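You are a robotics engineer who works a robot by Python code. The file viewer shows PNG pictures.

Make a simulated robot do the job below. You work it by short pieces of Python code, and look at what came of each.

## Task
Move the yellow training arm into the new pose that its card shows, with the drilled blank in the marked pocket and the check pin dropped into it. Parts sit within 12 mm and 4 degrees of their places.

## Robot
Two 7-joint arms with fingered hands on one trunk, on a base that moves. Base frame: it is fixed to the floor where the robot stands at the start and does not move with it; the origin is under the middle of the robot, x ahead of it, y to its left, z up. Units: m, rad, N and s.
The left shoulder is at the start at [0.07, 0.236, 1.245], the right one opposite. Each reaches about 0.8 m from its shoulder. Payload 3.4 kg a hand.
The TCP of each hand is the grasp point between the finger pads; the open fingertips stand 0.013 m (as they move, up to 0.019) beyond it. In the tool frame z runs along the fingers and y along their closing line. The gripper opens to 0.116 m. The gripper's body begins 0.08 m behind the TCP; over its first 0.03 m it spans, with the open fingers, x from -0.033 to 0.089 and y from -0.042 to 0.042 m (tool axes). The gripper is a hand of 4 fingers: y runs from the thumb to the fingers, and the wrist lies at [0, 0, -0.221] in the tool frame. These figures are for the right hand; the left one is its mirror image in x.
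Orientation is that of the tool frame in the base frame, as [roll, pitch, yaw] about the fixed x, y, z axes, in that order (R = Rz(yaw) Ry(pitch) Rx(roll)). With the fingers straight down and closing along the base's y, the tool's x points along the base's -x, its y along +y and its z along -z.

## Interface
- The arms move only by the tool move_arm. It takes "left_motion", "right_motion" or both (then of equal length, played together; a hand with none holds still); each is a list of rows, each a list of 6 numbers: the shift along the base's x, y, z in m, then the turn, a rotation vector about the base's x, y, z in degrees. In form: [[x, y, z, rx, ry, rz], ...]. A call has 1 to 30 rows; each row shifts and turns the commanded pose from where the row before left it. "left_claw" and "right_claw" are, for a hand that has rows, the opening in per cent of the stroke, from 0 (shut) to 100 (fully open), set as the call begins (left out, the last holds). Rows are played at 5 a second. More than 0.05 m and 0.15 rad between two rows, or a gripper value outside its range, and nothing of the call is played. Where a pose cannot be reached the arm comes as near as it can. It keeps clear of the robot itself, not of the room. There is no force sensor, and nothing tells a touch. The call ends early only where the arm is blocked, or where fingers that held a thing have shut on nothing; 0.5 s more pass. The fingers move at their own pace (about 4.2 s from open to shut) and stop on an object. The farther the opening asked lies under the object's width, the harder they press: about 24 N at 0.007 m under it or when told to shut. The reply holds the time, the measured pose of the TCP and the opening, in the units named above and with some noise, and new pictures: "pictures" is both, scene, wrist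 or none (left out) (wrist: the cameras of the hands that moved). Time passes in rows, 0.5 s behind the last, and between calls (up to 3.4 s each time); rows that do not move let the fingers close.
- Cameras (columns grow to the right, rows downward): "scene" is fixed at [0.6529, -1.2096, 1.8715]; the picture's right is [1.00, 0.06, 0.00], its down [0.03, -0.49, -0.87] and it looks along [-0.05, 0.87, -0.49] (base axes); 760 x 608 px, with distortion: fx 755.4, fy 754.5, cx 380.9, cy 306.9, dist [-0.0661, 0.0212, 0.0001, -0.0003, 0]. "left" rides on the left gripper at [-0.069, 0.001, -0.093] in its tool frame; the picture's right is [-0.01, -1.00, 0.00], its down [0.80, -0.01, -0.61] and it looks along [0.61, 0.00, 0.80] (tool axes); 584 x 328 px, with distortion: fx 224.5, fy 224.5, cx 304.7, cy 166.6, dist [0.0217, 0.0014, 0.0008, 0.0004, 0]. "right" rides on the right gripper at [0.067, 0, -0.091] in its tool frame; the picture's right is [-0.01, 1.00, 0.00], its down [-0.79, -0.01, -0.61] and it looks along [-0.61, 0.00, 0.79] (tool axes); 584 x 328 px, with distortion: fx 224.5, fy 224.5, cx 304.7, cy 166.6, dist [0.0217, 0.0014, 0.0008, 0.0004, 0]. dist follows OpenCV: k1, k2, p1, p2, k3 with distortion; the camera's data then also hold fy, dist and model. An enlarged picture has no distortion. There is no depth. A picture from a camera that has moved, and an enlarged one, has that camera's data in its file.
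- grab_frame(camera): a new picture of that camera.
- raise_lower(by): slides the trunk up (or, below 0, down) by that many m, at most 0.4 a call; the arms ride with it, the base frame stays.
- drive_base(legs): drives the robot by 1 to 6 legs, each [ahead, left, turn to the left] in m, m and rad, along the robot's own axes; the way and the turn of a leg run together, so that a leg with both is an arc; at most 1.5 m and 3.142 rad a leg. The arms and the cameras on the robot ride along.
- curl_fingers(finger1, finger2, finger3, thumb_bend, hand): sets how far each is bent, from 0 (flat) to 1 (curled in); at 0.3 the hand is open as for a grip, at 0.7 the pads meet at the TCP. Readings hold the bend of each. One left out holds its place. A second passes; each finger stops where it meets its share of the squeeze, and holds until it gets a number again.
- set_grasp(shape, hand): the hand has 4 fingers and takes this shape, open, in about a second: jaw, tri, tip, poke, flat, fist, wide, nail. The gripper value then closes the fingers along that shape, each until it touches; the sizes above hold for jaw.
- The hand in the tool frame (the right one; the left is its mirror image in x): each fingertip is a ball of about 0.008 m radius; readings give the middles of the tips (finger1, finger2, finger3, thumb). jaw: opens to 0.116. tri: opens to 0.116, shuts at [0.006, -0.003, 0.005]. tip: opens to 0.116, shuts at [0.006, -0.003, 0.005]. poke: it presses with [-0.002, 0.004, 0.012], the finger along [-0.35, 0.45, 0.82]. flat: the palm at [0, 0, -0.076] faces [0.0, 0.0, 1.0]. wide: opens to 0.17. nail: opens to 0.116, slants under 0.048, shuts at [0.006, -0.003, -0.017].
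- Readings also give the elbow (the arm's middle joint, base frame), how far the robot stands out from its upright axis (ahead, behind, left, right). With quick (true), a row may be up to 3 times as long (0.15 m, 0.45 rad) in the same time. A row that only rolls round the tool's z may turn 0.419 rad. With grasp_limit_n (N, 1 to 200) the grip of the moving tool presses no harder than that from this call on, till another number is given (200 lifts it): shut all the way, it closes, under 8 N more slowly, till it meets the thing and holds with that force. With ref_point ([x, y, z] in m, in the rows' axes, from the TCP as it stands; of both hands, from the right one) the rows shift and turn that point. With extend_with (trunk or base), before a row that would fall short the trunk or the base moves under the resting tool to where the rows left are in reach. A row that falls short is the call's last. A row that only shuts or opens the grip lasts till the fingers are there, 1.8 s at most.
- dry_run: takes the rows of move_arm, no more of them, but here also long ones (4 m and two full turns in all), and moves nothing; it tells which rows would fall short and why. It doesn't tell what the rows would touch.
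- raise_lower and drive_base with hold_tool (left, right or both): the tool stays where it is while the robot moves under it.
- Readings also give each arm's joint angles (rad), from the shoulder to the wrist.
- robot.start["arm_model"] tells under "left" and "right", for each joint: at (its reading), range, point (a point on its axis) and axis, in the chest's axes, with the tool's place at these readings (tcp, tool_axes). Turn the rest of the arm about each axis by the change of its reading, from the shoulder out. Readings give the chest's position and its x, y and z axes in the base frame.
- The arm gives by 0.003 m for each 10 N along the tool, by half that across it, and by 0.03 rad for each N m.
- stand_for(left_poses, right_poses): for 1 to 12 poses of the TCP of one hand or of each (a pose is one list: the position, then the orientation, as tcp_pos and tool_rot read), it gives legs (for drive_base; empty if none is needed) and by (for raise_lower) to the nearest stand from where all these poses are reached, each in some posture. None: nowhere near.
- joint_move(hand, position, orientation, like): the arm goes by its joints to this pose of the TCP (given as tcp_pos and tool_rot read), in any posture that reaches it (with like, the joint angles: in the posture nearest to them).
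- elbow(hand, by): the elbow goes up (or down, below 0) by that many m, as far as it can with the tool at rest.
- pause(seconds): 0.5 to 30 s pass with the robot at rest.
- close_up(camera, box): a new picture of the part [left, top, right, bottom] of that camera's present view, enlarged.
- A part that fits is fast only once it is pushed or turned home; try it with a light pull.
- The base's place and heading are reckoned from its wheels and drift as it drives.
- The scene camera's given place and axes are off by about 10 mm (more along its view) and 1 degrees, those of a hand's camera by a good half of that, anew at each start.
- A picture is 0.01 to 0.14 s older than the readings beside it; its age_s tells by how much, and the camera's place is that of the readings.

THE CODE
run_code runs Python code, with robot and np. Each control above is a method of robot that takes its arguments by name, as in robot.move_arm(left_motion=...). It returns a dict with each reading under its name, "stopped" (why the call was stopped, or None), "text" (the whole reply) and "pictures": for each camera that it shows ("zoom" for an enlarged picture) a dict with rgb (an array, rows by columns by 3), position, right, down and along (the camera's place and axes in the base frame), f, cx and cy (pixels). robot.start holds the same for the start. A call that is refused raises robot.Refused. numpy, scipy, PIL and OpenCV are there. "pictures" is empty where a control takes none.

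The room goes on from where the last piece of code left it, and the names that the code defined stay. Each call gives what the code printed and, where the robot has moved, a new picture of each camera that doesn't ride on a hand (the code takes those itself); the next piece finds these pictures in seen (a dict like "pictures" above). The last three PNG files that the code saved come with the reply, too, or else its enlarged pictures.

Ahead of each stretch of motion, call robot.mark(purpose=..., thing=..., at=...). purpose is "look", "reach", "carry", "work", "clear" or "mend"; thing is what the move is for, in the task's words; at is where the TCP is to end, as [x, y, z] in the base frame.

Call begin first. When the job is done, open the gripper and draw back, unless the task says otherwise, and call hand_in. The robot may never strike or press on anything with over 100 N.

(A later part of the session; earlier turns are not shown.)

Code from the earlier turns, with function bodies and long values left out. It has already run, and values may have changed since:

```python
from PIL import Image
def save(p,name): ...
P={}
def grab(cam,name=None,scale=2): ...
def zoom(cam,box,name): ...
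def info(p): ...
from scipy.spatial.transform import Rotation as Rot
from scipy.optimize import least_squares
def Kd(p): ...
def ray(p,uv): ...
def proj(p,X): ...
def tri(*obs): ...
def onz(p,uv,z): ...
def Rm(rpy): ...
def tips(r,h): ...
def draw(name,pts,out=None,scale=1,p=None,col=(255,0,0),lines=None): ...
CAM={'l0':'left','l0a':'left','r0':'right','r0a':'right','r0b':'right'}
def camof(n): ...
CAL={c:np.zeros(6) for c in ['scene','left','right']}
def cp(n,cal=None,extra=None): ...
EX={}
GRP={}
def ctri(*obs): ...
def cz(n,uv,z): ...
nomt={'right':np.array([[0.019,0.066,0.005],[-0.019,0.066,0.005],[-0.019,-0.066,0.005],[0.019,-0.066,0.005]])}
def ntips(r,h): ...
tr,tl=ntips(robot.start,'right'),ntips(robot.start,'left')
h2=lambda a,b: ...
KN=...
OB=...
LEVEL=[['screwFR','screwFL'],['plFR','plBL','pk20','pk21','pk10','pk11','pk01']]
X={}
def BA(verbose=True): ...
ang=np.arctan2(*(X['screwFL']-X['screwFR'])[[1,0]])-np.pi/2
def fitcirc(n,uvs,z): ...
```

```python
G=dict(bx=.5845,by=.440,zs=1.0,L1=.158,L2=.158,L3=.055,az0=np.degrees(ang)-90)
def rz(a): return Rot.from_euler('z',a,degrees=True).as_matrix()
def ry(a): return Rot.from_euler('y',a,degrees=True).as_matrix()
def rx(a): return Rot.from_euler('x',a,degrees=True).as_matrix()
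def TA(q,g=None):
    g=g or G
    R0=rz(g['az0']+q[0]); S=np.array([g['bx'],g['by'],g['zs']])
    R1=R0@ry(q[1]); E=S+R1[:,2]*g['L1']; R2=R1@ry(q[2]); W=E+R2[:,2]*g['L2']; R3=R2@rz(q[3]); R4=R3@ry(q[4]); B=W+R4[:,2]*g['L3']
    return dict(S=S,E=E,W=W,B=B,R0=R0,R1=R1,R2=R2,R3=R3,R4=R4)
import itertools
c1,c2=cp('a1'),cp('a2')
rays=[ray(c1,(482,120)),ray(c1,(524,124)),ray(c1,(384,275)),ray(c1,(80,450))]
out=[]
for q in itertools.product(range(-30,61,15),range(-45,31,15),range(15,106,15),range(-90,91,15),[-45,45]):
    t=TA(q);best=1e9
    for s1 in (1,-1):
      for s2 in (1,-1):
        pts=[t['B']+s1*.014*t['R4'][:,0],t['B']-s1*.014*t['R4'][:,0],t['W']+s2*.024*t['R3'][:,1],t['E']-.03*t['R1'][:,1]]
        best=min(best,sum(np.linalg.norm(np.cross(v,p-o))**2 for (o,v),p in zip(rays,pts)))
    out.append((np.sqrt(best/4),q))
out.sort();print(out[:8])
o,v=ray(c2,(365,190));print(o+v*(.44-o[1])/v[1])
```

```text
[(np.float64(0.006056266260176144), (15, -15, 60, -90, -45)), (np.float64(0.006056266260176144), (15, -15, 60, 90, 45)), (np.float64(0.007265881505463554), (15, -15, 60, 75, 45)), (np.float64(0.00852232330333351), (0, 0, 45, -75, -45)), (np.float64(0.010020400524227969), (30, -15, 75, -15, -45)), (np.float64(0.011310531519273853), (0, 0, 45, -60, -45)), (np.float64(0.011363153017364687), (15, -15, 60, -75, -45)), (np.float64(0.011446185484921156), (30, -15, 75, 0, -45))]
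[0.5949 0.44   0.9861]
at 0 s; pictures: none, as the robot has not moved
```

```python
AM=robot.start['arm_model']
LAST=robot.start
def FK(h,q,r=None,dz=0,allp=False):
    r=r or LAST;m=AM[h];R=np.eye(3);t=np.zeros(3);pts=[]
    for i in range(7):
        a=np.array(m['axis'][i]);a=a/np.linalg.norm(a);p=np.array(m['point'][i]);pts.append(R@p+t)
        Ri=Rot.from_rotvec(a*(q[i]-m['at'][i])).as_matrix(); t=R@(p-Ri@p)+t;R=R@Ri
    C=np.array(r['chest axes']).T;c=np.array(r['chest position'])+[0,0,dz]
    pos=c+C@(R@np.array(m['tcp'])+t);Ro=C@R@np.array(m['tool_axes']).T
    if allp: return pos,Ro,np.array(pts)@C.T+c
    return pos,Ro
def IK(h,pos,R,q0,dz=0,w=0.003):
    rg=np.array(AM[h]['range']);q0=np.clip(q0,rg[:,0]+.031,rg[:,1]-.031)
    def f(q):
        p,Rr=FK(h,q,dz=dz);return np.r_[p-pos,0.3*Rot.from_matrix(Rr@R.T).as_rotvec(),w*(q-q0)]
    s=least_squares(f,q0,bounds=(rg[:,0]+.03,rg[:,1]-.03),max_nfev=60);return s.x,np.linalg.norm(s.fun[:6])
def interp(p0,R0,p1,R1,n):
    rv=Rot.from_matrix(R1@R0.T).as_rotvec();return [(p0+(p1-p0)*k/n,Rot.from_rotvec(rv*k/n).as_matrix()@R0) for k in range(1,n+1)]
def follow(h,poses,q,dz=0,pr=True):
    em=0
    for p,R in poses:
        q,e=IK(h,p,R,q,dz);em=max(em,e)
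    if pr: print('  q',np.round(q,2),'err',round(em,4),'elbow',np.round(FK(h,q,dz=dz,allp=True)[2][3],2))
    return q
def cur(h,r=None):
    r=r or LAST;return np.array(r[h+'_tcp_pos']),Rm(r[h+'_tool_rot'])
D0=np.diag([-1.,1,-1])
print(FK('left',LAST['left_joint angles']),cur('left'))
def hous(q,sg,tilt=0,off=-.008):
    t=TA(q);R3=t['R3'];z=R3[:,0];x=sg*R3[:,2];R=np.c_[x,np.cross(z,x),z]
    return t['W']+off*R3[:,2],Rot.from_rotvec(np.radians(tilt)*R3[:,1]).as_matrix()@R
qa=np.array([15,-15,60,75,45.]);qb=np.array([-30,45,90,0,-45.])
print(TA(qa))
for yaw,sg in [(-140,1),(-90,1),(0,-1),(-90,-1)]:
  for tilt in (0,-20):
    print(yaw,sg,tilt)
    p,R=cur('left');q=np.array(LAST['left_joint angles'])
    pb=np.array([.4615,.33,.89]);Rb=rz(yaw)@D0;q=follow('left',interp(p,R,pb,Rb,8),q)
    pp=np.array([.549,.164,.935]);q=follow('left',interp(pb,Rb,pp,Rb,3),q)
    ph,Rh=hous(qa,sg,tilt);q=follow('left',interp(pp,Rb,ph,Rh,8),q);print('  turn',np.degrees(Rot.from_matrix(Rh@Rb.T).magnitude()))
    q=follow('left',[hous(qa+(qb-qa)*k/8,sg,tilt) for k in range(9)],q)
```

```text
(array([0.3269, 0.3098, 1.2064]), array([[-1.    ,  0.0005,  0.0002],
       [ 0.0005,  1.    , -0.001 ],
       [-0.0002, -0.001 , -1.    ]])) (array([0.3302, 0.3119, 1.2063]), array([[-1.    ,  0.0016, -0.003 ],
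       [ 0.0016,  1.    , -0.0006],
       [ 0.003 , -0.0006, -1.    ]]))
{'S': array([0.5845, 0.44  , 1.    ]), 'E': array([0.5594, 0.4723, 1.1526]), 'W': array([0.6279, 0.384 , 1.2643]), 'B': array([0.6788, 0.3797, 1.2847]), 'R0': array([[ 0.6128,  0.7903,  0.    ],
       [-0.7903,  0.6128, -0.    ],
       [-0.    ,  0.    ,  1.    ]]), 'R1': array([[ 0.5919,  0.7903, -0.1586],
       [-0.7633,  0.6128,  0.2045],
       [ 0.2588,  0.    ,  0.9659]]), 'R2': array([[ 0.4333,  0.7903,  0.4333],
       [-0.5588,  0.6128, -0.5588],
       [-0.7071,  0.    ,  0.7071]]), 'R3': array([[ 0.8755, -0.214 ,  0.4333],
       [ 0.4473,  0.6984, -0.5588],
       [-0.183 ,  0.683 ,  0.7071]]), 'R4': array([[ 0.3127, -0.214 ,  0.9254],
       [ 0.7114,  0.6984, -0.0789],
       [-0.6294,  0.683 ,  0.3706]])}
-140 1 0
  q [-1.12  2.27  0.52  1.7   1.83 -0.86 -0.29] err 0.0 elbow [0.25 0.44 1.3 ]
  q [-1.12  2.54  0.75  1.65  1.93 -0.93 -0.08] err 0.0586 elbow [0.29 0.38 1.33]
  q [-0.64  2.13  0.65  1.97  0.48 -1.14 -0.6 ] err 0.0377 elbow [0.18 0.46 1.36]
  turn 94.92540555162473
  q [-1.12  2.54  0.92  1.79  1.37 -1.57 -2.21] err 0.0975 elbow [0.29 0.37 1.33]
-140 1 -20
  q [-1.12  2.27  0.52  1.7   1.83 -0.86 -0.29] err 0.0 elbow [0.25 0.44 1.3 ]
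  q [-1.12  2.54  0.75  1.65  1.93 -0.93 -0.08] err 0.0586 elbow [0.29 0.38 1.33]
  q [-0.53  2.01  0.36  2.03 -0.12 -0.92 -0.25] err 0.034 elbow [0.16 0.48 1.34]
  turn 112.0448014690993
  q [-1.12  2.54  0.92  1.65  1.6  -1.38 -2.34] err 0.054 elbow [0.29 0.37 1.33]
-90 1 0
  q [-1.11  2.28  0.51  1.7   1.84 -0.86  0.58] err 0.0 elbow [0.25 0.43 1.3 ]
  q [-1.12  2.54  0.75  1.65  1.93 -0.93  0.8 ] err 0.0586 elbow [0.29 0.38 1.33]
  q [-0.64  2.13  0.64  1.97  0.48 -1.14 -0.6 ] err 0.0501 elbow [0.18 0.46 1.36]
  turn 125.51306968789703
  q [-1.12  2.54  0.92  1.79  1.37 -1.57 -2.21] err 0.0975 elbow [0.29 0.37 1.33]
-90 1 -20
  q [-1.11  2.28  0.51  1.7   1.84 -0.86  0.58] err 0.0 elbow [0.25 0.43 1.3 ]
  q [-1.12  2.54  0.75  1.65  1.93 -0.93  0.8 ] err 0.0586 elbow [0.29 0.38 1.33]
  q [-0.52  2.02  0.35  2.03 -0.12 -0.92 -0.24] err 0.0492 elbow [0.16 0.48 1.34]
  turn 140.08240263807673
  q [-1.12  2.54  0.92  1.65  1.6  -1.38 -2.34] err 0.054 elbow [0.29 0.37 1.33]
0 -1 0
  q [-1.07  2.33  0.43  1.7   1.91 -0.8   2.13] err 0.0 elbow [0.26 0.43 1.32]
  q [-1.12  2.54  0.75  1.66  1.93 -0.93  2.37] err 0.0586 elbow [0.29 0.38 1.33]
  q [-0.63  2.14  0.63  1.97  0.48 -1.13  2.55] err 0.0288 elbow [0.18 0.46 1.36]
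  turn 80.94787578820846
  q [-1.12  2.54  0.92  1.79  1.37 -1.57  0.93] err 0.0975 elbow [0.29 0.37 1.33]
0 -1 -20
  q [-1.07  2.33  0.43  1.7   1.91 -0.8   2.13] err 0.0 elbow [0.26 0.43 1.32]
  q [-1.12  2.54  0.75  1.66  1.93 -0.93  2.37] err 0.0586 elbow [0.29 0.38 1.33]
  q [-0.65  1.91  0.53  2.03 -0.11 -0.91  2.76] err 0.0235 elbow [0.15 0.49 1.31]
  turn 97.57872098042516
  q [-1.12  2.54  0.92  1.65  1.6  -1.38  0.8 ] err 0.0539 elbow [0.29 0.37 1.33]
-90 -1 0
  q [-1.11  2.28  0.51  1.7   1.84 -0.86  0.58] err 0.0 elbow [0.25 0.43 1.3 ]
  q [-1.12  2.54  0.75  1.65  1.93 -0.93  0.8 ] err 0.0586 elbow [0.29 0.38 1.33]
  q [-0.75  2.07  0.78  1.97  0.45 -1.17  2.47] err 0.0115 elbow [0.19 0.47 1.34]
  turn 103.65639329395117
  q [-1.12  2.54  0.92  1.79  1.37 -1.57  0.93] err 0.0975 elbow [0.29 0.37 1.33]
-90 -1 -20
  q [-1.11  2.28  0.51  1.7   1.84 -0.86  0.58] err 0.0 elbow [0.25 0.43 1.3 ]
  q [-1.12  2.54  0.75  1.65  1.93 -0.93  0.8 ] err 0.0586 elbow [0.29 0.38 1.33]
  q [-0.98  1.81  0.92  2.03 -0.1  -0.9   2.6 ] err 0.0055 elbow [0.15 0.5  1.28]
  turn 107.63192578295921
  q [-1.12  2.54  0.92  1.65  1.6  -1.38  0.8 ] err 0.0539 elbow [0.29 0.37 1.33]
at 0 s; pictures: none, as the robot has not moved
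```

```python
def rows(p0,R0,poses):
    out=[]
    for p,R in poses:
        out.append([float(v) for v in np.r_[p-p0,Rot.from_matrix(R@R0.T).as_rotvec(degrees=True)]]);p0,R0=p,R
    return out
p,R=cur('left');Rb=rz(-140)@D0
ph,Rh=hous(qa,1,0)
path=[(pb+[0,0,.1],Rb),(pb,Rb),(pb+[0,0,.08],Rb),(pp+[0,0,.03],Rb),(pp,Rb),(pp+[0,0,.08],Rb),(ph,Rh)]+[hous(qa+(qb-qa)*k/4,1,0) for k in range(1,5)]
print(robot.dry_run(left_motion=rows(p,R,path))['text'])
for yaw,sg in [(-140,1),(-20,-1)]:
  for tilt in (0,-20):
    print(yaw,sg,tilt)
    Rb=rz(yaw)@D0;q=follow('left',[(pb+[0,0,.1],Rb)]*2,np.array([1.0,.5,-1.0,1.7,-1.7,1.5,0 if yaw<-90 else -2]))
    q=follow('left',[(pb,Rb)],q)
    q=follow('left',interp(pb,Rb,pp,Rb,3),q)
    ph,Rh=hous(qa,sg,tilt);q=follow('left',interp(pp,Rb,ph,Rh,8),q)
    q=follow('left',[hous(qa+(qb-qa)*k/8,sg,tilt) for k in range(9)],q)
```

```text
left hand would fall short: row 4, 5, 6, 7, 10, 11 (row 4: joint 1, 2 at its end (1 is at the shoulder); short by 0.053 m and 0.0 rad; another posture of the arm reaches the last pose; with extend_with the robot looks for a place from which the rows are in reach)
left fingertips at the last pose, as now bent (base frame): [[0.492, 0.247, 1.016], [0.488, 0.221, 0.989], [0.619, 0.204, 0.989], [0.623, 0.231, 1.016]]
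-140 1 0
  q [ 2.26  0.99 -2.54  2.05 -1.57  1.11 -2.97] err 0.0735 elbow [0.21 0.45 1.33]
  q [ 1.97  0.92 -2.54  1.9  -1.71  0.9  -2.97] err 0.0573 elbow [0.24 0.44 1.29]
  q [ 1.66  0.56 -1.96  1.52 -1.57  1.21 -2.97] err 0.0488 elbow [0.32 0.36 1.25]
  q [ 2.24  0.68 -2.54  1.89 -2.83  1.41 -2.97] err 0.1433 elbow [0.26 0.39 1.37]
  q [ 2.94 -0.37 -2.54  2.48 -2.83 -0.06 -2.97] err 0.3649 elbow [0.14 0.12 1.48]
-140 1 -20
  q [ 2.26  0.99 -2.54  2.05 -1.57  1.11 -2.97] err 0.0735 elbow [0.21 0.45 1.33]
  q [ 1.97  0.92 -2.54  1.9  -1.71  0.9  -2.97] err 0.0573 elbow [0.24 0.44 1.29]
  q [ 1.66  0.56 -1.96  1.52 -1.57  1.21 -2.97] err 0.0488 elbow [0.32 0.36 1.25]
  q [ 2.3   0.61 -2.54  1.89 -2.83  1.41 -2.97] err 0.1491 elbow [0.26 0.38 1.38]
  q [ 2.94 -0.37 -2.54  2.48 -2.83 -0.03 -2.94] err 0.3111 elbow [0.14 0.12 1.48]
-20 -1 0
  q [ 0.96  1.12 -0.93  1.8  -1.8   1.7  -1.34] err 0.0 elbow [0.19 0.47 1.18]
  q [ 0.81  1.07 -1.02  1.7  -1.92  1.48 -1.37] err 0.0 elbow [0.19 0.46 1.15]
  q [ 1.1   0.49 -1.11  1.32 -2.03  1.67 -1.21] err 0.0 elbow [0.3  0.34 1.14]
  q [ 1.57  1.19 -1.39  1.97 -2.83  1.29 -0.99] err 0.0002 elbow [0.2  0.48 1.25]
  q [ 1.56  0.3  -1.83  1.24 -2.03  1.9  -2.35] err 0.0 elbow [0.34 0.29 1.24]
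-20 -1 -20
  q [ 0.96  1.12 -0.93  1.8  -1.8   1.7  -1.34] err 0.0 elbow [0.19 0.47 1.18]
  q [ 0.81  1.07 -1.02  1.7  -1.92  1.48 -1.37] err 0.0 elbow [0.19 0.46 1.15]
  q [ 1.1   0.49 -1.11  1.32 -2.03  1.67 -1.21] err 0.0 elbow [0.3  0.34 1.14]
  q [ 0.59 -0.22  0.55  2.01 -2.83  0.89 -2.97] err 0.0255 elbow [0.24 0.19 1.03]
  q [ 1.25  0.45 -1.2   1.34 -2.27  1.98 -2.56] err 0.0255 elbow [0.32 0.33 1.17]
at 0 s; pictures: scene
```

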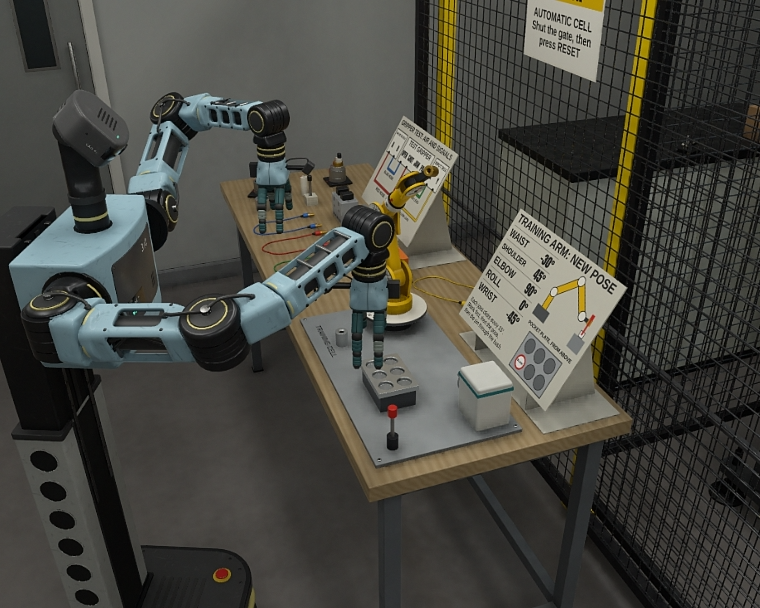

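```python
from scipy.interpolate import CubicSpline, PchipInterpolator
from scipy.spatial.transform import Slerp
CMD={h:cur(h) for h in ('left','right')}
def plan(start,wps,v=.03,w=.11,smooth=True,nmin=2):
    ps=np.array([start[0]]+[a[0] for a in wps]);Rs=Rot.from_matrix([start[1]]+[a[1] for a in wps])
    d=np.maximum(np.maximum(np.linalg.norm(np.diff(ps,axis=0),axis=1)/v,(Rs[1:]*Rs[:-1].inv()).magnitude()/w),1e-3);s=np.r_[0,np.cumsum(d)]
    n=max(nmin,int(np.ceil(s[-1]+1)));wt=np.ones(n)
    if n>2: wt[0]=wt[-1]=.5
    u=np.minimum(np.cumsum(wt)/wt.sum()*s[-1],s[-1])
    pp_=PchipInterpolator(s,ps)(u) if smooth and len(ps)>2 else np.array([np.interp(u,s,ps[:,i]) for i in range(3)]).T
    return list(zip(pp_,Slerp(s,Rs)(u).as_matrix()))
def rep(r,h):
    p,R=cur(h,r);print('t',r['t'],'stopped',r['stopped'],'| pos',p,'err mm',np.round((p-CMD[h][0])*1000,1),'rot err',np.round(Rot.from_matrix(R@CMD[h][1].T).as_rotvec(degrees=True),1),'gap',r[h+'_finger_gap'],'bend',r[h+'_bend'],'\n q',r[h+'_joint angles'],'elbow',r[h+'_elbow'],'chest',r['chest position'],'\n tips',r[h+'_fingertips'])
def play(h,poses,claw=None,**kw):
    global LAST
    a={h+'_motion':rows(*CMD[h],poses)}
    if claw is not None: a[h+'_claw']=claw
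    r=robot.move_arm(**a,**kw);LAST=r;CMD[h]=poses[-1];rep(r,h)
    if r['stopped'] or 'short' in r['text']: print(r['text'])
    return r
def dry(h,poses): print(robot.dry_run(**{h+'_motion':rows(*CMD[h],poses)})['text'])
def shot(cam,name,scale=2):
    CAM[name]=cam
    if cam!='scene': GRP[name]=cam+str(LAST['t'])
    return grab(cam,name,scale)
def zm(cam,box,name):
    CAM[name]=cam
    if cam!='scene': GRP[name]=cam+str(LAST['t'])
    return zoom(cam,box,name)
Rsb=rz(35)@ry(-25)@D0;psb=np.array([.48,-.17,1.03])
pl=plan(CMD['right'],[(psb,Rsb)],v=.02,w=.07);print(len(pl));dry('right',pl)
robot.mark(purpose='reach',thing='check pin',at=psb.tolist())
r=robot.set_grasp(shape='tip',hand='right');rep(r,'right')
r=play('right',pl,claw=36)
shot('right','r1');zm('scene',[340,150,460,345],'s1');zm('scene',[355,158,455,248],'s1a');
```

```text
12
every row is in reach
right fingertips at the last pose, as now bent (base frame): [[0.428, -0.126, 1.019], [0.456, -0.107, 1.035], [0.532, -0.214, 1.034], [0.504, -0.234, 1.018]]
t 0.9 stopped None | pos [ 0.5632 -0.0816  1.1323] err mm [-0.2  0.2 -0.2] rot err [0. 0. 0.] gap 0.1162 bend [0.3, 0.3, 0.3, 0.3] 
 q [1.62, 0.244, -1.257, 1.073, -1.689, 1.88, 2.391] elbow [0.3398, -0.2772, 1.2646] chest [0.0036, 0.0008, 1.2443] 
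 tips [[0.0188, 0.0656, 0.0056], [-0.0185, 0.0661, 0.0048], [-0.0187, -0.0664, 0.0045], [0.0195, -0.0663, 0.0059]]
t 4.3 stopped None | pos [ 0.4792 -0.1707  1.0301] err mm [-0.8 -0.7  0.1] rot err [0.1 0.1 0.2] gap 0.0423 bend [0.55, 0.55, 0.55, 0.55] 
 q [1.26, 1.093, -1.269, 2.129, -1.848, 1.264, 1.984] elbow [0.2156, -0.465, 1.2052] chest [0.0023, 0.0014, 1.2441] 
 tips [[0.0192, 0.0297, 0.0056], [-0.0191, 0.0287, 0.0044], [-0.0195, -0.0296, 0.0053], [0.019, -0.0295, 0.0046]]
at 4 s; pictures: scene, r1.png, s1.png, s1a.png
```

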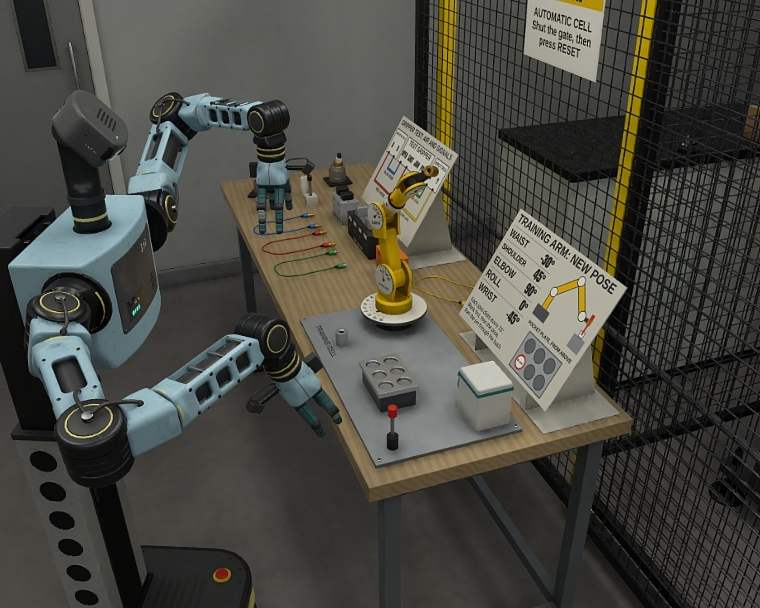

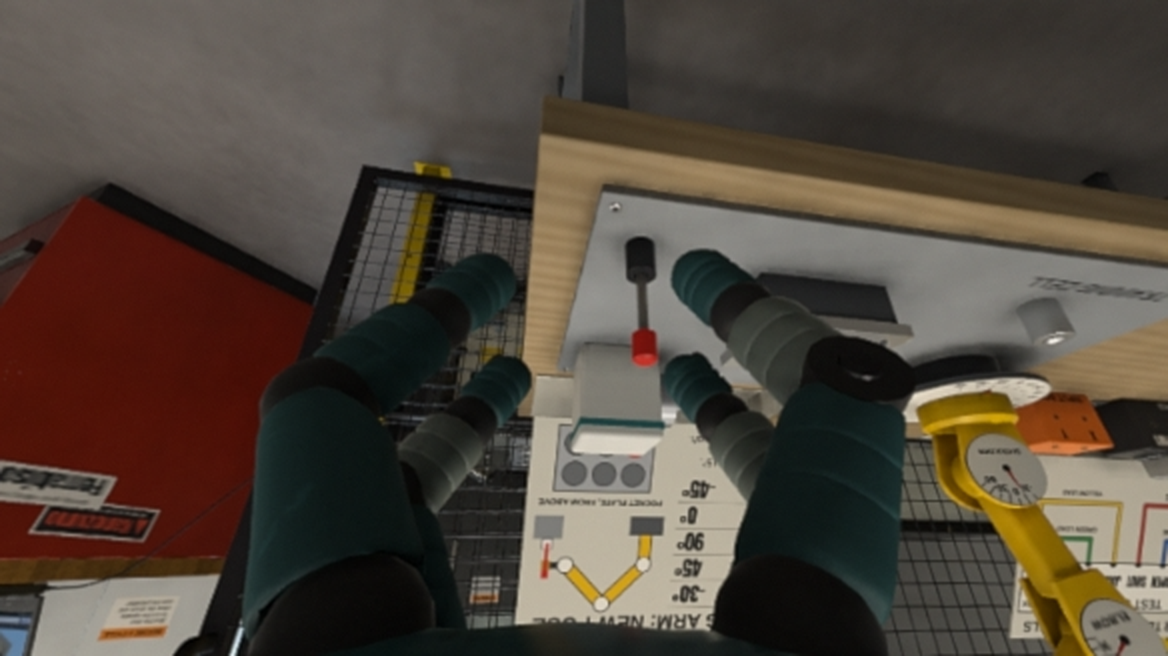

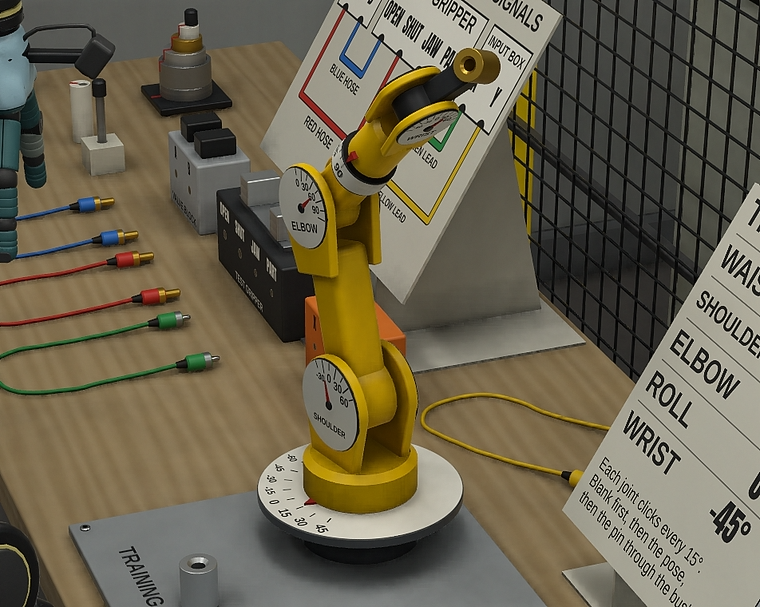

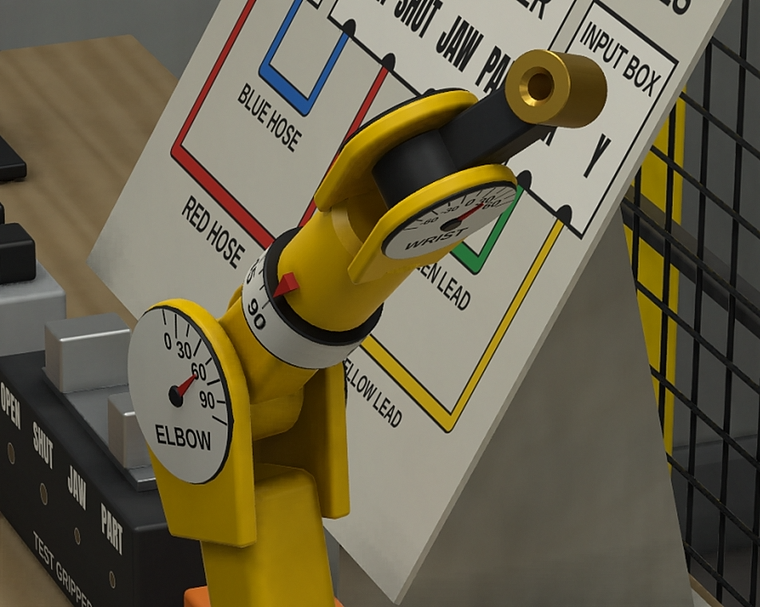

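```python
zm('right',[450,140,584,260],'r1a');zm('right',[460,250,584,328],'r1b');zm('scene',[330,260,432,350],'s1b');
```

```text
at 4 s; pictures: r1a.png, r1b.png, s1b.png
```

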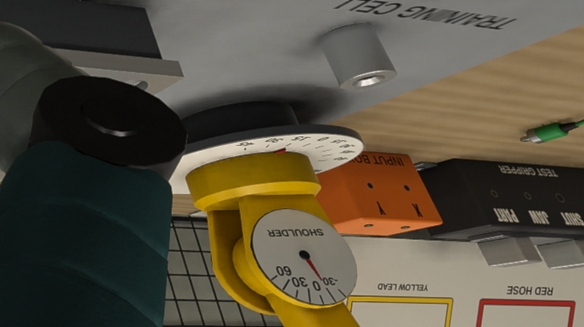

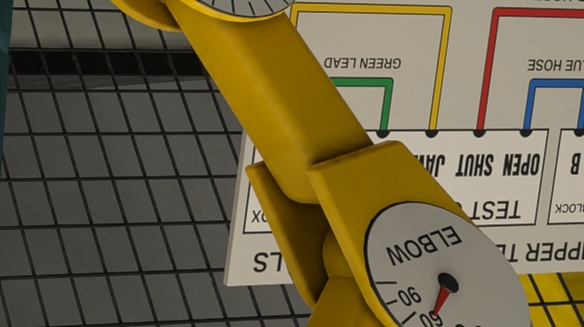

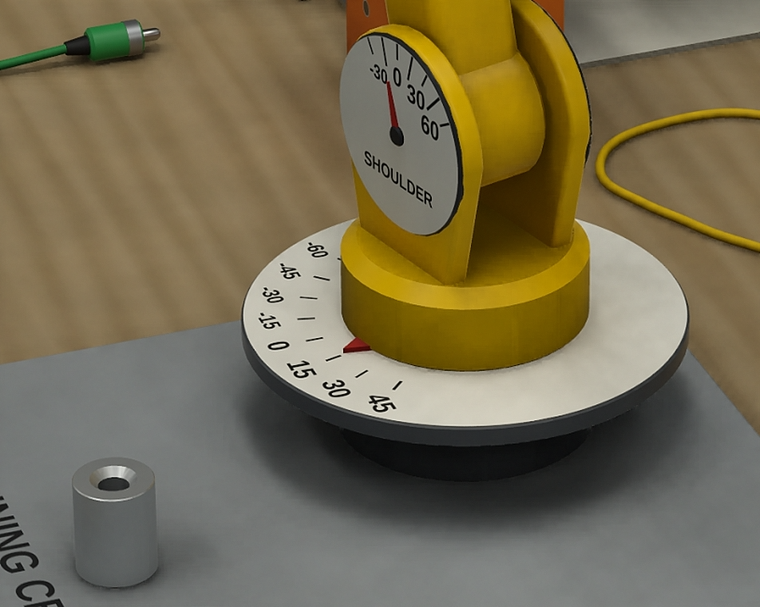

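```python
zm('right',[260,90,380,190],'r1c');zm('scene',[370,158,446,218],'s1c');zm('scene',[360,398,430,466],'s1d');
```

```text
at 4 s; pictures: r1c.png, s1c.png, s1d.png
```

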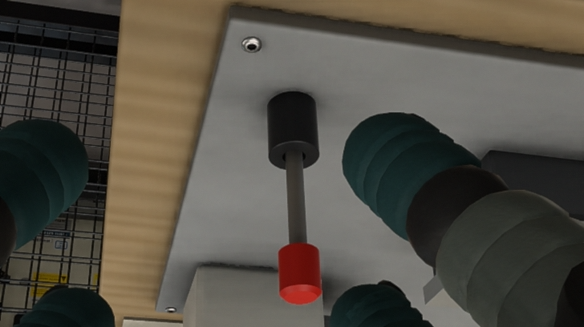

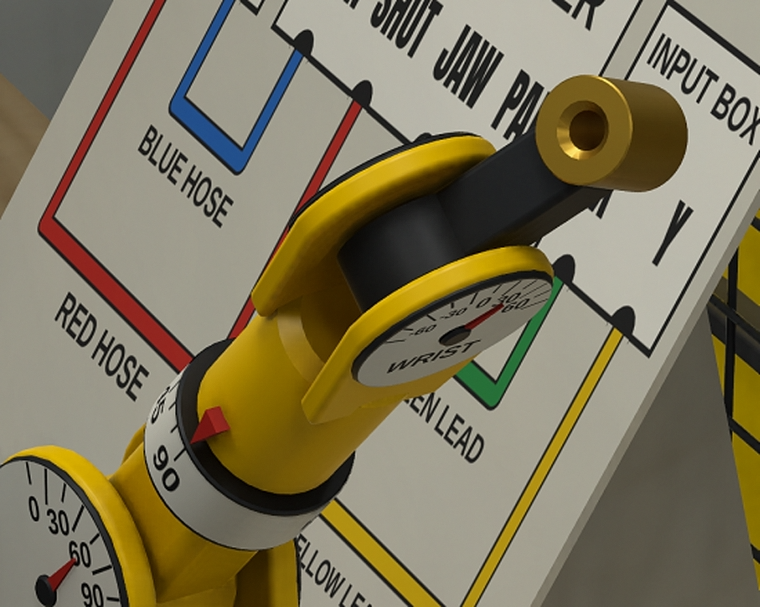

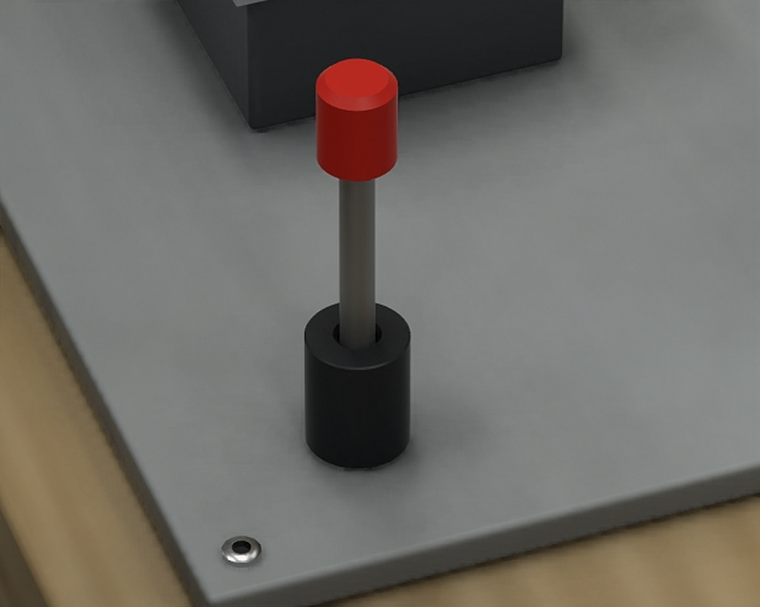

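```python
for n in ['r0','r0a','r0b']: GRP[n]='right0'
for n in ['l0','l0a']: GRP[n]='left0'
OB['screwFR']=[('s1d',(241,548)),('r0b',(298,130)),('r1c',(252,46))]
OB['pintop']=[('s1d',(356.5,78)),('r0b',(397,263)),('r1c',(300.5,297.5))]
OB['holdtop']=[('s1d',(357.5,334)),('r0b',(386,199)),('r1c',(294,155))]
OB['screwBR']=[('plate',(709,444)),('r1c',(170.5,310))]
OB['blank0']=[('s1b',(113.5,478)),('r1a',(368,80))]
OB['shhub']=[('s1b',(396,136)),('r1a',(305,255))]
OB['elhub']=[('s1a',(175.5,396.5)),('r1b',(449,284))]
OB['plFL']=[('r0a',(445,37)),('r1a',(183,76))]
LEVEL[0].append('screwBR');LEVEL[1].append('plFL')
BA()
for z in [.902,.904,.906]:
  print(z,fitcirc('s1b',[(355,219),(300,242),(260,276),(244,313),(262,356),(320,400),(400,423),(480,427),(570,413),(650,373),(688,315),(660,256),(600,225)],z))
print(fitcirc('s1b',[(345,435),(380,463),(430,478),(470,481),(530,472),(570,452),(588,432)],.86))
```

```text
fr0 1.2; fr0 0.6; fl0 0.6; fl0 0.6; fl0 0.6; fl0 0.5; r0 1.5; r0 0.2; r0 0.5; r0 0.7; l0 0.4; l0 0.4; l0 0.4; l0 0.3; screwFR [ 0.5777 -0.0903  0.8607] [0.2, 0.3, 0.3]
pintop [ 0.602  -0.0501  0.9617] [0.3, 0.3, 0.1]
plFR [0.5695 0.0524 0.9143] [0.2, 0.2]
plBL [0.6019 0.2104 0.9143] [0.3, 0.6]
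pk20 [0.5825 0.0855 0.9144] [0.2, 0.2]
pk21 [0.6215 0.1014 0.9143] [0.1, 0.2]
pk10 [0.5663 0.1245 0.9144] [0.2, 0.2]
pk11 [0.605  0.1403 0.9143] [0.1, 0.2]
pk01 [0.5889 0.1792 0.9144] [0.1, 0.1]
screwFL [0.3549 0.4396 0.8606] [0.1, 0.1]
tabFR [ 0.5609 -0.1574  0.8474] [0.2, 0.3]
holdtop [ 0.602  -0.0497  0.8889] [0.2, 0.1, 0.2]
screwBR [0.8575 0.0252 0.8605] [0.1, 0.7]
blank0 [0.463  0.3253 0.8991] [0.0, 0.2]
shhub [0.5615 0.419  0.9906] [0.1, 0.4]
elhub [0.5401 0.4545 1.1449] [0.0, 0.1]
plFL [0.5186 0.1763 0.9143] [0.2, 0.5]
{'scene': array([-0.0009,  0.0061, -0.0131, -0.0118, -0.0029,  0.0125]), 'left': array([ 0.0031,  0.0002, -0.0004,  0.0013,  0.0021,  0.0027]), 'right': array([ 0.0063, -0.0059, -0.0151, -0.0054, -0.008 ,  0.008 ])} 9.546565788751106
0.902 (array([0.5862, 0.4445]), np.float64(0.08430660213878081), array([-0.0002, -0.0002, -0.0004,  0.0003, -0.0008,  0.0005,  0.001 ,
        0.0005, -0.0002, -0.0017, -0.0003,  0.0013,  0.0001]))
0.904 (array([0.5863, 0.441 ]), np.float64(0.08413288736423963), array([-0.0002, -0.0002, -0.0004,  0.0003, -0.0008,  0.0005,  0.001 ,
        0.0005, -0.0002, -0.0017, -0.0003,  0.0013,  0.0001]))
0.906 (array([0.5865, 0.4376]), np.float64(0.08395917258970365), array([-0.0002, -0.0002, -0.0004,  0.0003, -0.0008,  0.0005,  0.001 ,
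        0.0005, -0.0002, -0.0017, -0.0003,  0.0013,  0.0001]))
(array([0.5861, 0.4382]), np.float64(0.04840471707570992), array([ 0.0002, -0.0002, -0.0001,  0.0001,  0.0002, -0.0001, -0.    ]))
at 4 s; pictures: none, as the robot has not moved
```

```python
ang=np.arctan2(*(X['screwFL']-X['screwFR'])[[1,0]])-np.pi/2;G['az0']=np.degrees(ang)-90
U=np.array([np.cos(ang),np.sin(ang),0]);V=np.array([-np.sin(ang),np.cos(ang),0])
PK=np.mean([X['pk%d%d'%(i,j)]+V*.0421*i-U*.0421*j for i,j in [(2,0),(2,1),(1,0),(1,1),(0,1)]],0);print(PK,cz('r0a',(382,113),.9143),cz('s0b',(248.5,93),.9143))
keys=['bx','by','zs','L1','L2','L3']
c=cp('s1c')
def f(x,q):
    g=dict(G);g.update(zip(keys,x[:6]));t=TA(q,g);res=[]
    res+=list(t['S']-x[6]*t['R0'][:,1]-X['shhub']);res+=list(t['E']-x[7]*t['R0'][:,1]-X['elhub'])
    for uv,p in [((582,131),t['B']-x[9]*t['R4'][:,0]),((640,136),t['B']+x[9]*t['R4'][:,0]),((455,336),t['W']-x[8]*t['R3'][:,1])]:
        o,v=ray(c,uv);res+=list(np.cross(v,p-o))
    res+=list(TA(qb,g)['B'][:2]-PK[:2]);res+=[x[0]-.5862,.3*(x[1]-.439)]
    return np.array(res)*1000
for roll in (60,75,90):
    s=least_squares(f,[G[k] for k in keys]+[.03,.027,.022,.014],args=([15,-15,60,roll,45],));print(roll,s.x,s.cost)
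    if roll==75: best=s.x
G.update(zip(keys,best[:6]))
def circ(c,a,r,n=40):
    a=a/np.linalg.norm(a);e=np.cross(a,[.3,.5,.8]);e/=np.linalg.norm(e);e2=np.cross(a,e);th=np.linspace(0,2*np.pi,n)[:,None];return c+r*(np.cos(th)*e+np.sin(th)*e2)
def wire(q):
    t=TA(q);L=[[t['S'],t['E'],t['W'],t['B']]]
    for s in (1,-1):
        L+=[circ(t['B']+s*.014*t['R4'][:,0],t['R4'][:,0],.0115),circ(t['W']+s*.019*t['R3'][:,1],t['R3'][:,1],.025)]
    L+=[circ(t['E']-.026*t['R0'][:,1],t['R0'][:,1],.032),circ(t['S']-.03*t['R0'][:,1],t['R0'][:,1],.036)]
    return L
draw('s1a',[],p=cp('s1a'),lines=wire(qa));print(TA(qa)['W'],TA(qa)['B'],TA(qb)['W'],TA(qb)['B'])
```

```text
[0.55   0.163  0.9144] [0.5501 0.1631 0.9143] [0.55   0.1634 0.9143]
60 [0.5858 0.4404 0.992  0.1624 0.1945 0.0295 0.0323 0.0275 0.0431 0.0063] 60.93686610677684
75 [0.5852 0.4395 0.9916 0.1633 0.1759 0.0407 0.0313 0.0265 0.0312 0.01  ] 52.70136295274751
90 [0.5855 0.4386 0.9911 0.1611 0.1621 0.0501 0.0309 0.0261 0.0221 0.0178] 18.869118890803605
[0.6356 0.3747 1.2736] [0.6732 0.3715 1.2887] [0.5552 0.2016 0.9827] [0.5501 0.1613 0.9827]
at 4 s; pictures: s1a_d.png
```

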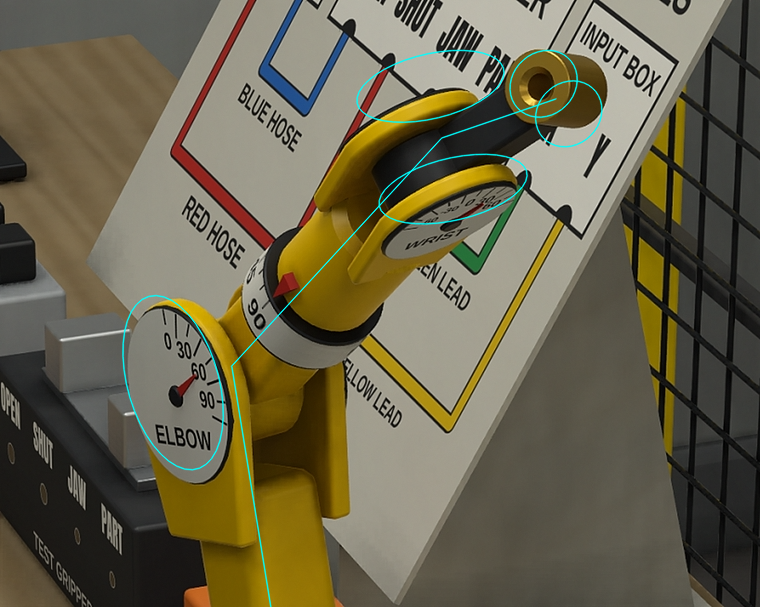

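```python
x0=[.5858,.439,.9906,.16,.16,.055,.03,.027,.022,.014]
for wr in (30,45,60):
    s=least_squares(f,x0,args=([15,-15,60,90,wr],));print(wr,s.x,s.cost,np.round(s.fun,1))
s=least_squares(lambda x:f(x[:10],[15,-15,60,x[10],x[11]]),x0+[90,45]);print(s.x,s.cost,np.round(s.fun,1))
G.update(zip(keys,s.x[:6]))
draw('s1c',[],p=cp('s1c'),lines=wire([15,-15,60,s.x[10],s.x[11]]))
im=Image.fromarray(np.asarray(P['s1c']['rgb']).astype(np.uint8)).crop((330,230,580,410)).resize((1000,720),Image.LANCZOS);im.save('wd.png')
```

```text
30 [0.5865 0.4394 0.9915 0.1586 0.1599 0.0546 0.0322 0.0274 0.0193 0.014 ] 3.079774658608888 [-0.5  0.7  0.9 -0.5  0.6 -0.3 -0.1  0.1  0.3 -0.6  0.1  0.4  0.  -0.
 -0.   1.4 -1.1  0.3  0.1]
45 [0.5855 0.4386 0.9911 0.1611 0.1621 0.0501 0.0309 0.0261 0.0221 0.0178] 18.869118890804078 [-0.5  0.6  0.5 -0.8  1.1  1.8  1.4 -0.9 -2.4 -4.2  0.7  1.7  0.4 -0.3
 -0.7  0.6 -0.8 -0.7 -0.1]
60 [0.5851 0.4388 0.9912 0.1628 0.1638 0.0484 0.0307 0.0259 0.0245 0.0023] 63.17519859603917 [-0.7  1.   0.7 -1.4  1.7  3.6 -2.5 -2.4 -6.7 -2.9  2.1  5.5  0.9 -0.7
 -1.8  0.1 -1.2 -1.1 -0.1]
[ 0.5862  0.4387  0.9911  0.1586  0.1584  0.0544  0.0315  0.0267  0.0184
  0.0187 94.7785 36.1013] 1.8578116279262256 [-0.3  0.3  0.6 -0.2  0.3 -0.6  0.5  0.1  0.2 -0.4  0.1  0.4 -0.1  0.
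  0.1  1.3 -0.6 -0.  -0.1]
at 4 s; pictures: s1c_d.png, wd.png
```

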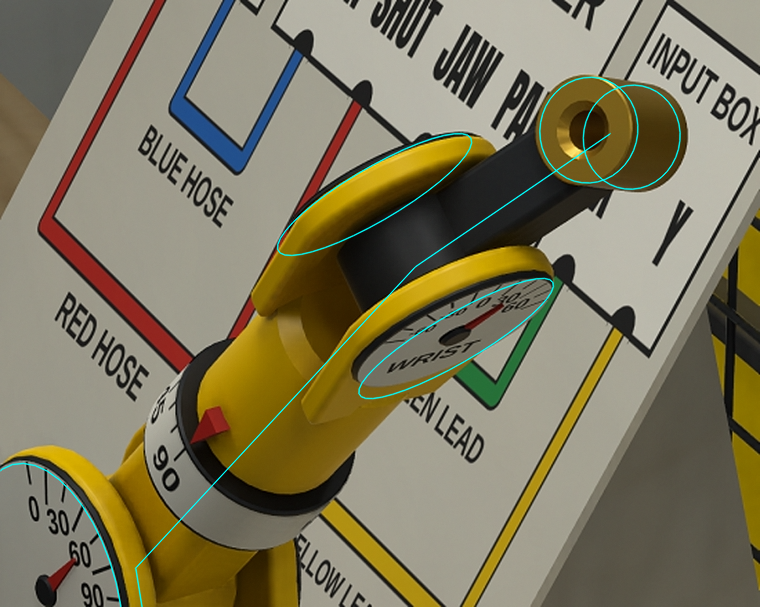

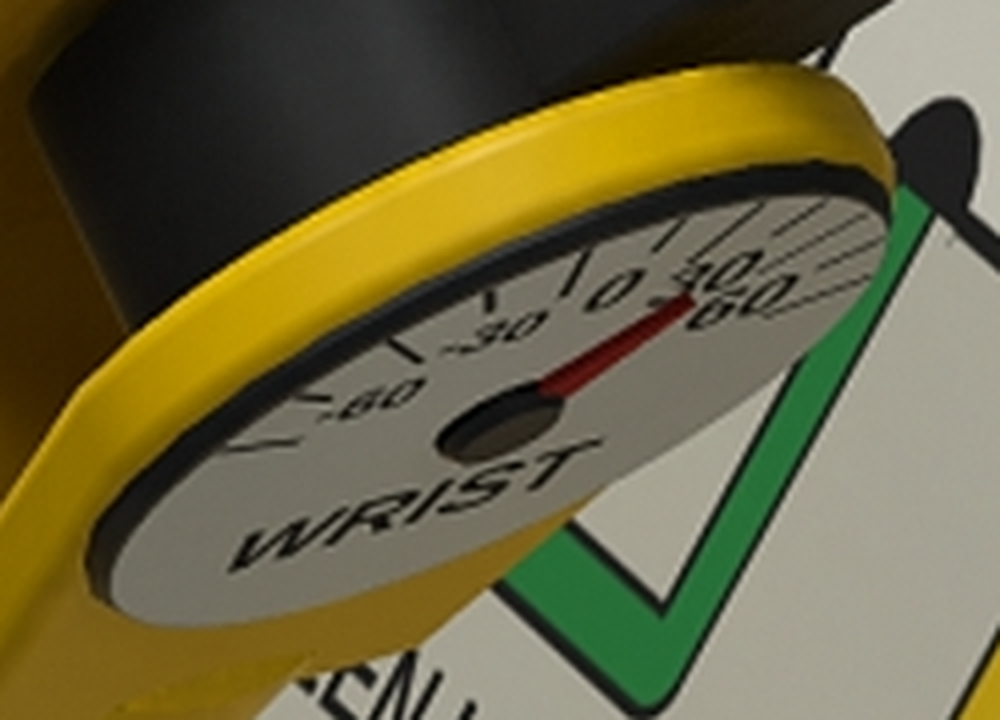

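```python
G.update(bx=.5863,by=.4394,zs=.9908,L1=.1595,L2=.1595,L3=.0548)
qa=np.array([15,-15,60,90,30.])
BL=X['blank0'].copy();Rb=rz(-30)@D0
pa=np.array([BL[0],BL[1],1.0])
q0=np.array(LAST['left_joint angles'])
for seed in ([0.96,1.12,-0.93,1.8,1.34,-1.7,1.7],[0.8,1.3,-0.6,1.8,1.5,-1.6,1.7],[1.1,1.2,-1.1,1.8,1.5,-1.5,1.7]):
    q1=follow('left',[(pa,Rb)]*2,np.array(seed))
    print(np.array([np.r_[FK('left',q0+(q1-q0)*k/5)[0],FK('left',q0+(q1-q0)*k/5)[1][:,2]] for k in range(6)]))
    q=follow('left',interp(pa,Rb,BL-[0,0,.01],Rb,3),q1)
    q=follow('left',interp(BL,Rb,PK+[0,0,.02],Rb,3),q)
    ph,Rh=hous(qa,-1,0);q=follow('left',interp(PK+[0,0,.02],Rb,ph-.06*Rh[:,2],Rh,8),q)
    q=follow('left',[(ph,Rh)],q)
    for k in range(1,5): q=follow('left',[hous(qa+(qb-qa)*(2*k-j)/8,-1,0) for j in (1,0)],q)
```

```text
q [ 0.99  1.11 -0.93  1.8   1.35 -1.73  1.64] err 0.0 elbow [0.2  0.47 1.18]
[[ 0.3264  0.3108  1.2072  0.0014  0.0002 -1.    ]
 [ 0.3517  0.3574  1.18    0.0537 -0.0771 -0.9956]
 [ 0.3759  0.3825  1.1355  0.0646 -0.1282 -0.9896]
 [ 0.4027  0.3821  1.084   0.0435 -0.1428 -0.9888]
 [ 0.4321  0.36    1.0361  0.0112 -0.1044 -0.9945]
 [ 0.463   0.3253  1.     -0.     -0.     -1.    ]]
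  q [ 0.82  1.06 -1.03  1.7   1.21 -1.48  1.61] err 0.0 elbow [0.19 0.46 1.15]
  q [ 1.1   0.48 -1.11  1.3   1.11 -1.66  1.75] err 0.0 elbow [0.3  0.34 1.14]
  q [ 1.3   1.05 -1.25  2.11 -0.09 -1.7   2.21] err 0.0 elbow [0.23 0.46 1.21]
  q [ 1.32  1.03 -1.25  1.9  -0.08 -1.5   2.22] err 0.0 elbow [0.23 0.46 1.21]
  q [ 1.41  1.03 -1.25  1.89  0.44 -1.27  1.65] err 0.0 elbow [0.23 0.46 1.23]
  q [ 1.5   0.84 -1.31  1.72  0.85 -1.43  1.11] err 0.0 elbow [0.27 0.42 1.24]
  q [ 1.52  0.56 -1.46  1.48  0.98 -1.73  0.84] err 0.0 elbow [0.32 0.36 1.24]
  q [ 1.44  0.29 -1.67  1.21  0.94 -1.96  0.74] err 0.0 elbow [0.34 0.29 1.21]
  q [ 0.89  1.07 -0.8   1.8   1.3  -1.78  1.63] err 0.0 elbow [0.2  0.47 1.16]
[[ 0.3264  0.3108  1.2072  0.0014  0.0002 -1.    ]
 [ 0.3523  0.3576  1.1805  0.0542 -0.0684 -0.9962]
 [ 0.3767  0.3838  1.1367  0.0653 -0.1129 -0.9915]
 [ 0.4033  0.3849  1.0852  0.0449 -0.1253 -0.9911]
 [ 0.4325  0.363   1.0369  0.0131 -0.0916 -0.9957]
 [ 0.463   0.3253  1.     -0.     -0.     -1.    ]]
  q [ 0.72  1.02 -0.9   1.7   1.16 -1.53  1.58] err 0.0 elbow [0.19 0.46 1.13]
  q [ 1.04  0.45 -1.01  1.3   1.03 -1.71  1.72] err 0.0 elbow [0.3  0.33 1.13]
  q [ 1.21  1.03 -1.15  2.11 -0.12 -1.69  2.17] err 0.0 elbow [0.23 0.46 1.2 ]
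  q [ 1.23  1.01 -1.14  1.9  -0.11 -1.5   2.17] err 0.0 elbow [0.23 0.45 1.2 ]
  q [ 1.33  1.01 -1.15  1.89  0.41 -1.28  1.6 ] err 0.0 elbow [0.23 0.45 1.22]
  q [ 1.43  0.82 -1.22  1.72  0.81 -1.46  1.08] err 0.0 elbow [0.27 0.42 1.23]
  q [ 1.47  0.56 -1.38  1.48  0.92 -1.76  0.81] err 0.0 elbow [0.32 0.36 1.22]
  q [ 1.42  0.29 -1.63  1.21  0.9  -1.98  0.72] err 0.0 elbow [0.34 0.29 1.2 ]
  q [ 1.15  1.15 -1.14  1.8   1.42 -1.65  1.66] err 0.0 elbow [0.2  0.48 1.2 ]
[[ 0.3264  0.3108  1.2072  0.0014  0.0002 -1.    ]
 [ 0.3509  0.3574  1.179   0.0543 -0.092  -0.9943]
 [ 0.375   0.3804  1.1333  0.0656 -0.1549 -0.9858]
 [ 0.4023  0.377   1.0814  0.0429 -0.1734 -0.9839]
 [ 0.4321  0.3543  1.0344  0.0091 -0.1268 -0.9919]
 [ 0.463   0.3253  1.     -0.     -0.     -1.    ]]
  q [ 0.98  1.09 -1.25  1.7   1.29 -1.4   1.63] err 0.0 elbow [0.2  0.47 1.17]
  q [ 1.2   0.51 -1.28  1.3   1.24 -1.58  1.78] err 0.0 elbow [0.31 0.35 1.16]
  q [ 1.46  1.06 -1.43  2.11 -0.03 -1.7   2.29] err 0.0 elbow [0.23 0.46 1.23]
  q [ 1.47  1.05 -1.42  1.9  -0.03 -1.51  2.29] err 0.0 elbow [0.23 0.46 1.23]
  q [ 1.56  1.05 -1.43  1.89  0.47 -1.23  1.71] err 0.0 elbow [0.23 0.46 1.25]
  q [ 1.62  0.85 -1.47  1.72  0.91 -1.37  1.16] err 0.0 elbow [0.27 0.42 1.26]
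  q [ 1.62  0.57 -1.59  1.48  1.07 -1.66  0.88] err 0.0 elbow [0.31 0.36 1.26]
  q [ 1.52  0.28 -1.79  1.21  1.06 -1.9   0.77] err 0.0 elbow [0.34 0.28 1.22]
at 4 s; pictures: none, as the robot has not moved
```

```python
robot.mark(purpose='reach',thing='drilled blank',at=[float(BL[0]),float(BL[1]),.892])
pa=np.array([BL[0],BL[1],1.03])
r=robot.joint_move(hand='left',position=pa.tolist(),orientation=Rot.from_matrix(Rb).as_euler('xyz').tolist(),like=[1.1,1.12,-1.05,1.8,1.4,-1.75,1.65]);LAST=r;CMD['left']=(pa,Rb);rep(r,'left')
if r['stopped'] is None and np.linalg.norm(cur('left')[0]-pa)<.005:
    r=play('left',plan(CMD['left'],[(np.array([BL[0],BL[1],.93]),Rb)],v=.01),claw=36)
shot('left','l1');zm('scene',[295,270,395,355],'s2');
```

```text
t 7.2 stopped None | pos [0.4632 0.326  1.03  ] err mm [0.2 0.7 0. ] rot err [-0.1 -0.1  0.2] gap 0.1157 bend [0.3, 0.3, 0.3, 0.3] 
 q [1.119, 1.14, -1.002, 1.82, 1.426, -1.759, 1.665] elbow [0.1976, 0.474, 1.1999] chest [0.0031, 0.0001, 1.2444] 
 tips [[-0.0183, 0.0666, 0.0052], [0.0189, 0.0657, 0.0049], [0.019, -0.0657, 0.0042], [-0.0193, -0.0661, 0.0049]]
t 9.8 stopped None | pos [0.4627 0.3258 0.9307] err mm [-0.3  0.5  0.7] rot err [-0.1 -0.1  0.2] gap 0.0408 bend [0.56, 0.56, 0.56, 0.56] 
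 q [0.939, 1.119, -1.079, 1.768, 1.295, -1.532, 1.639] elbow [0.1931, 0.4725, 1.1691] chest [0.0032, 0.0001, 1.2444] 
 tips [[-0.0189, 0.0294, 0.0049], [0.0192, 0.0287, 0.0047], [0.019, -0.029, 0.0047], [-0.0184, -0.0284, 0.0051]]
at 10 s; pictures: scene, l1.png, s2.png
```

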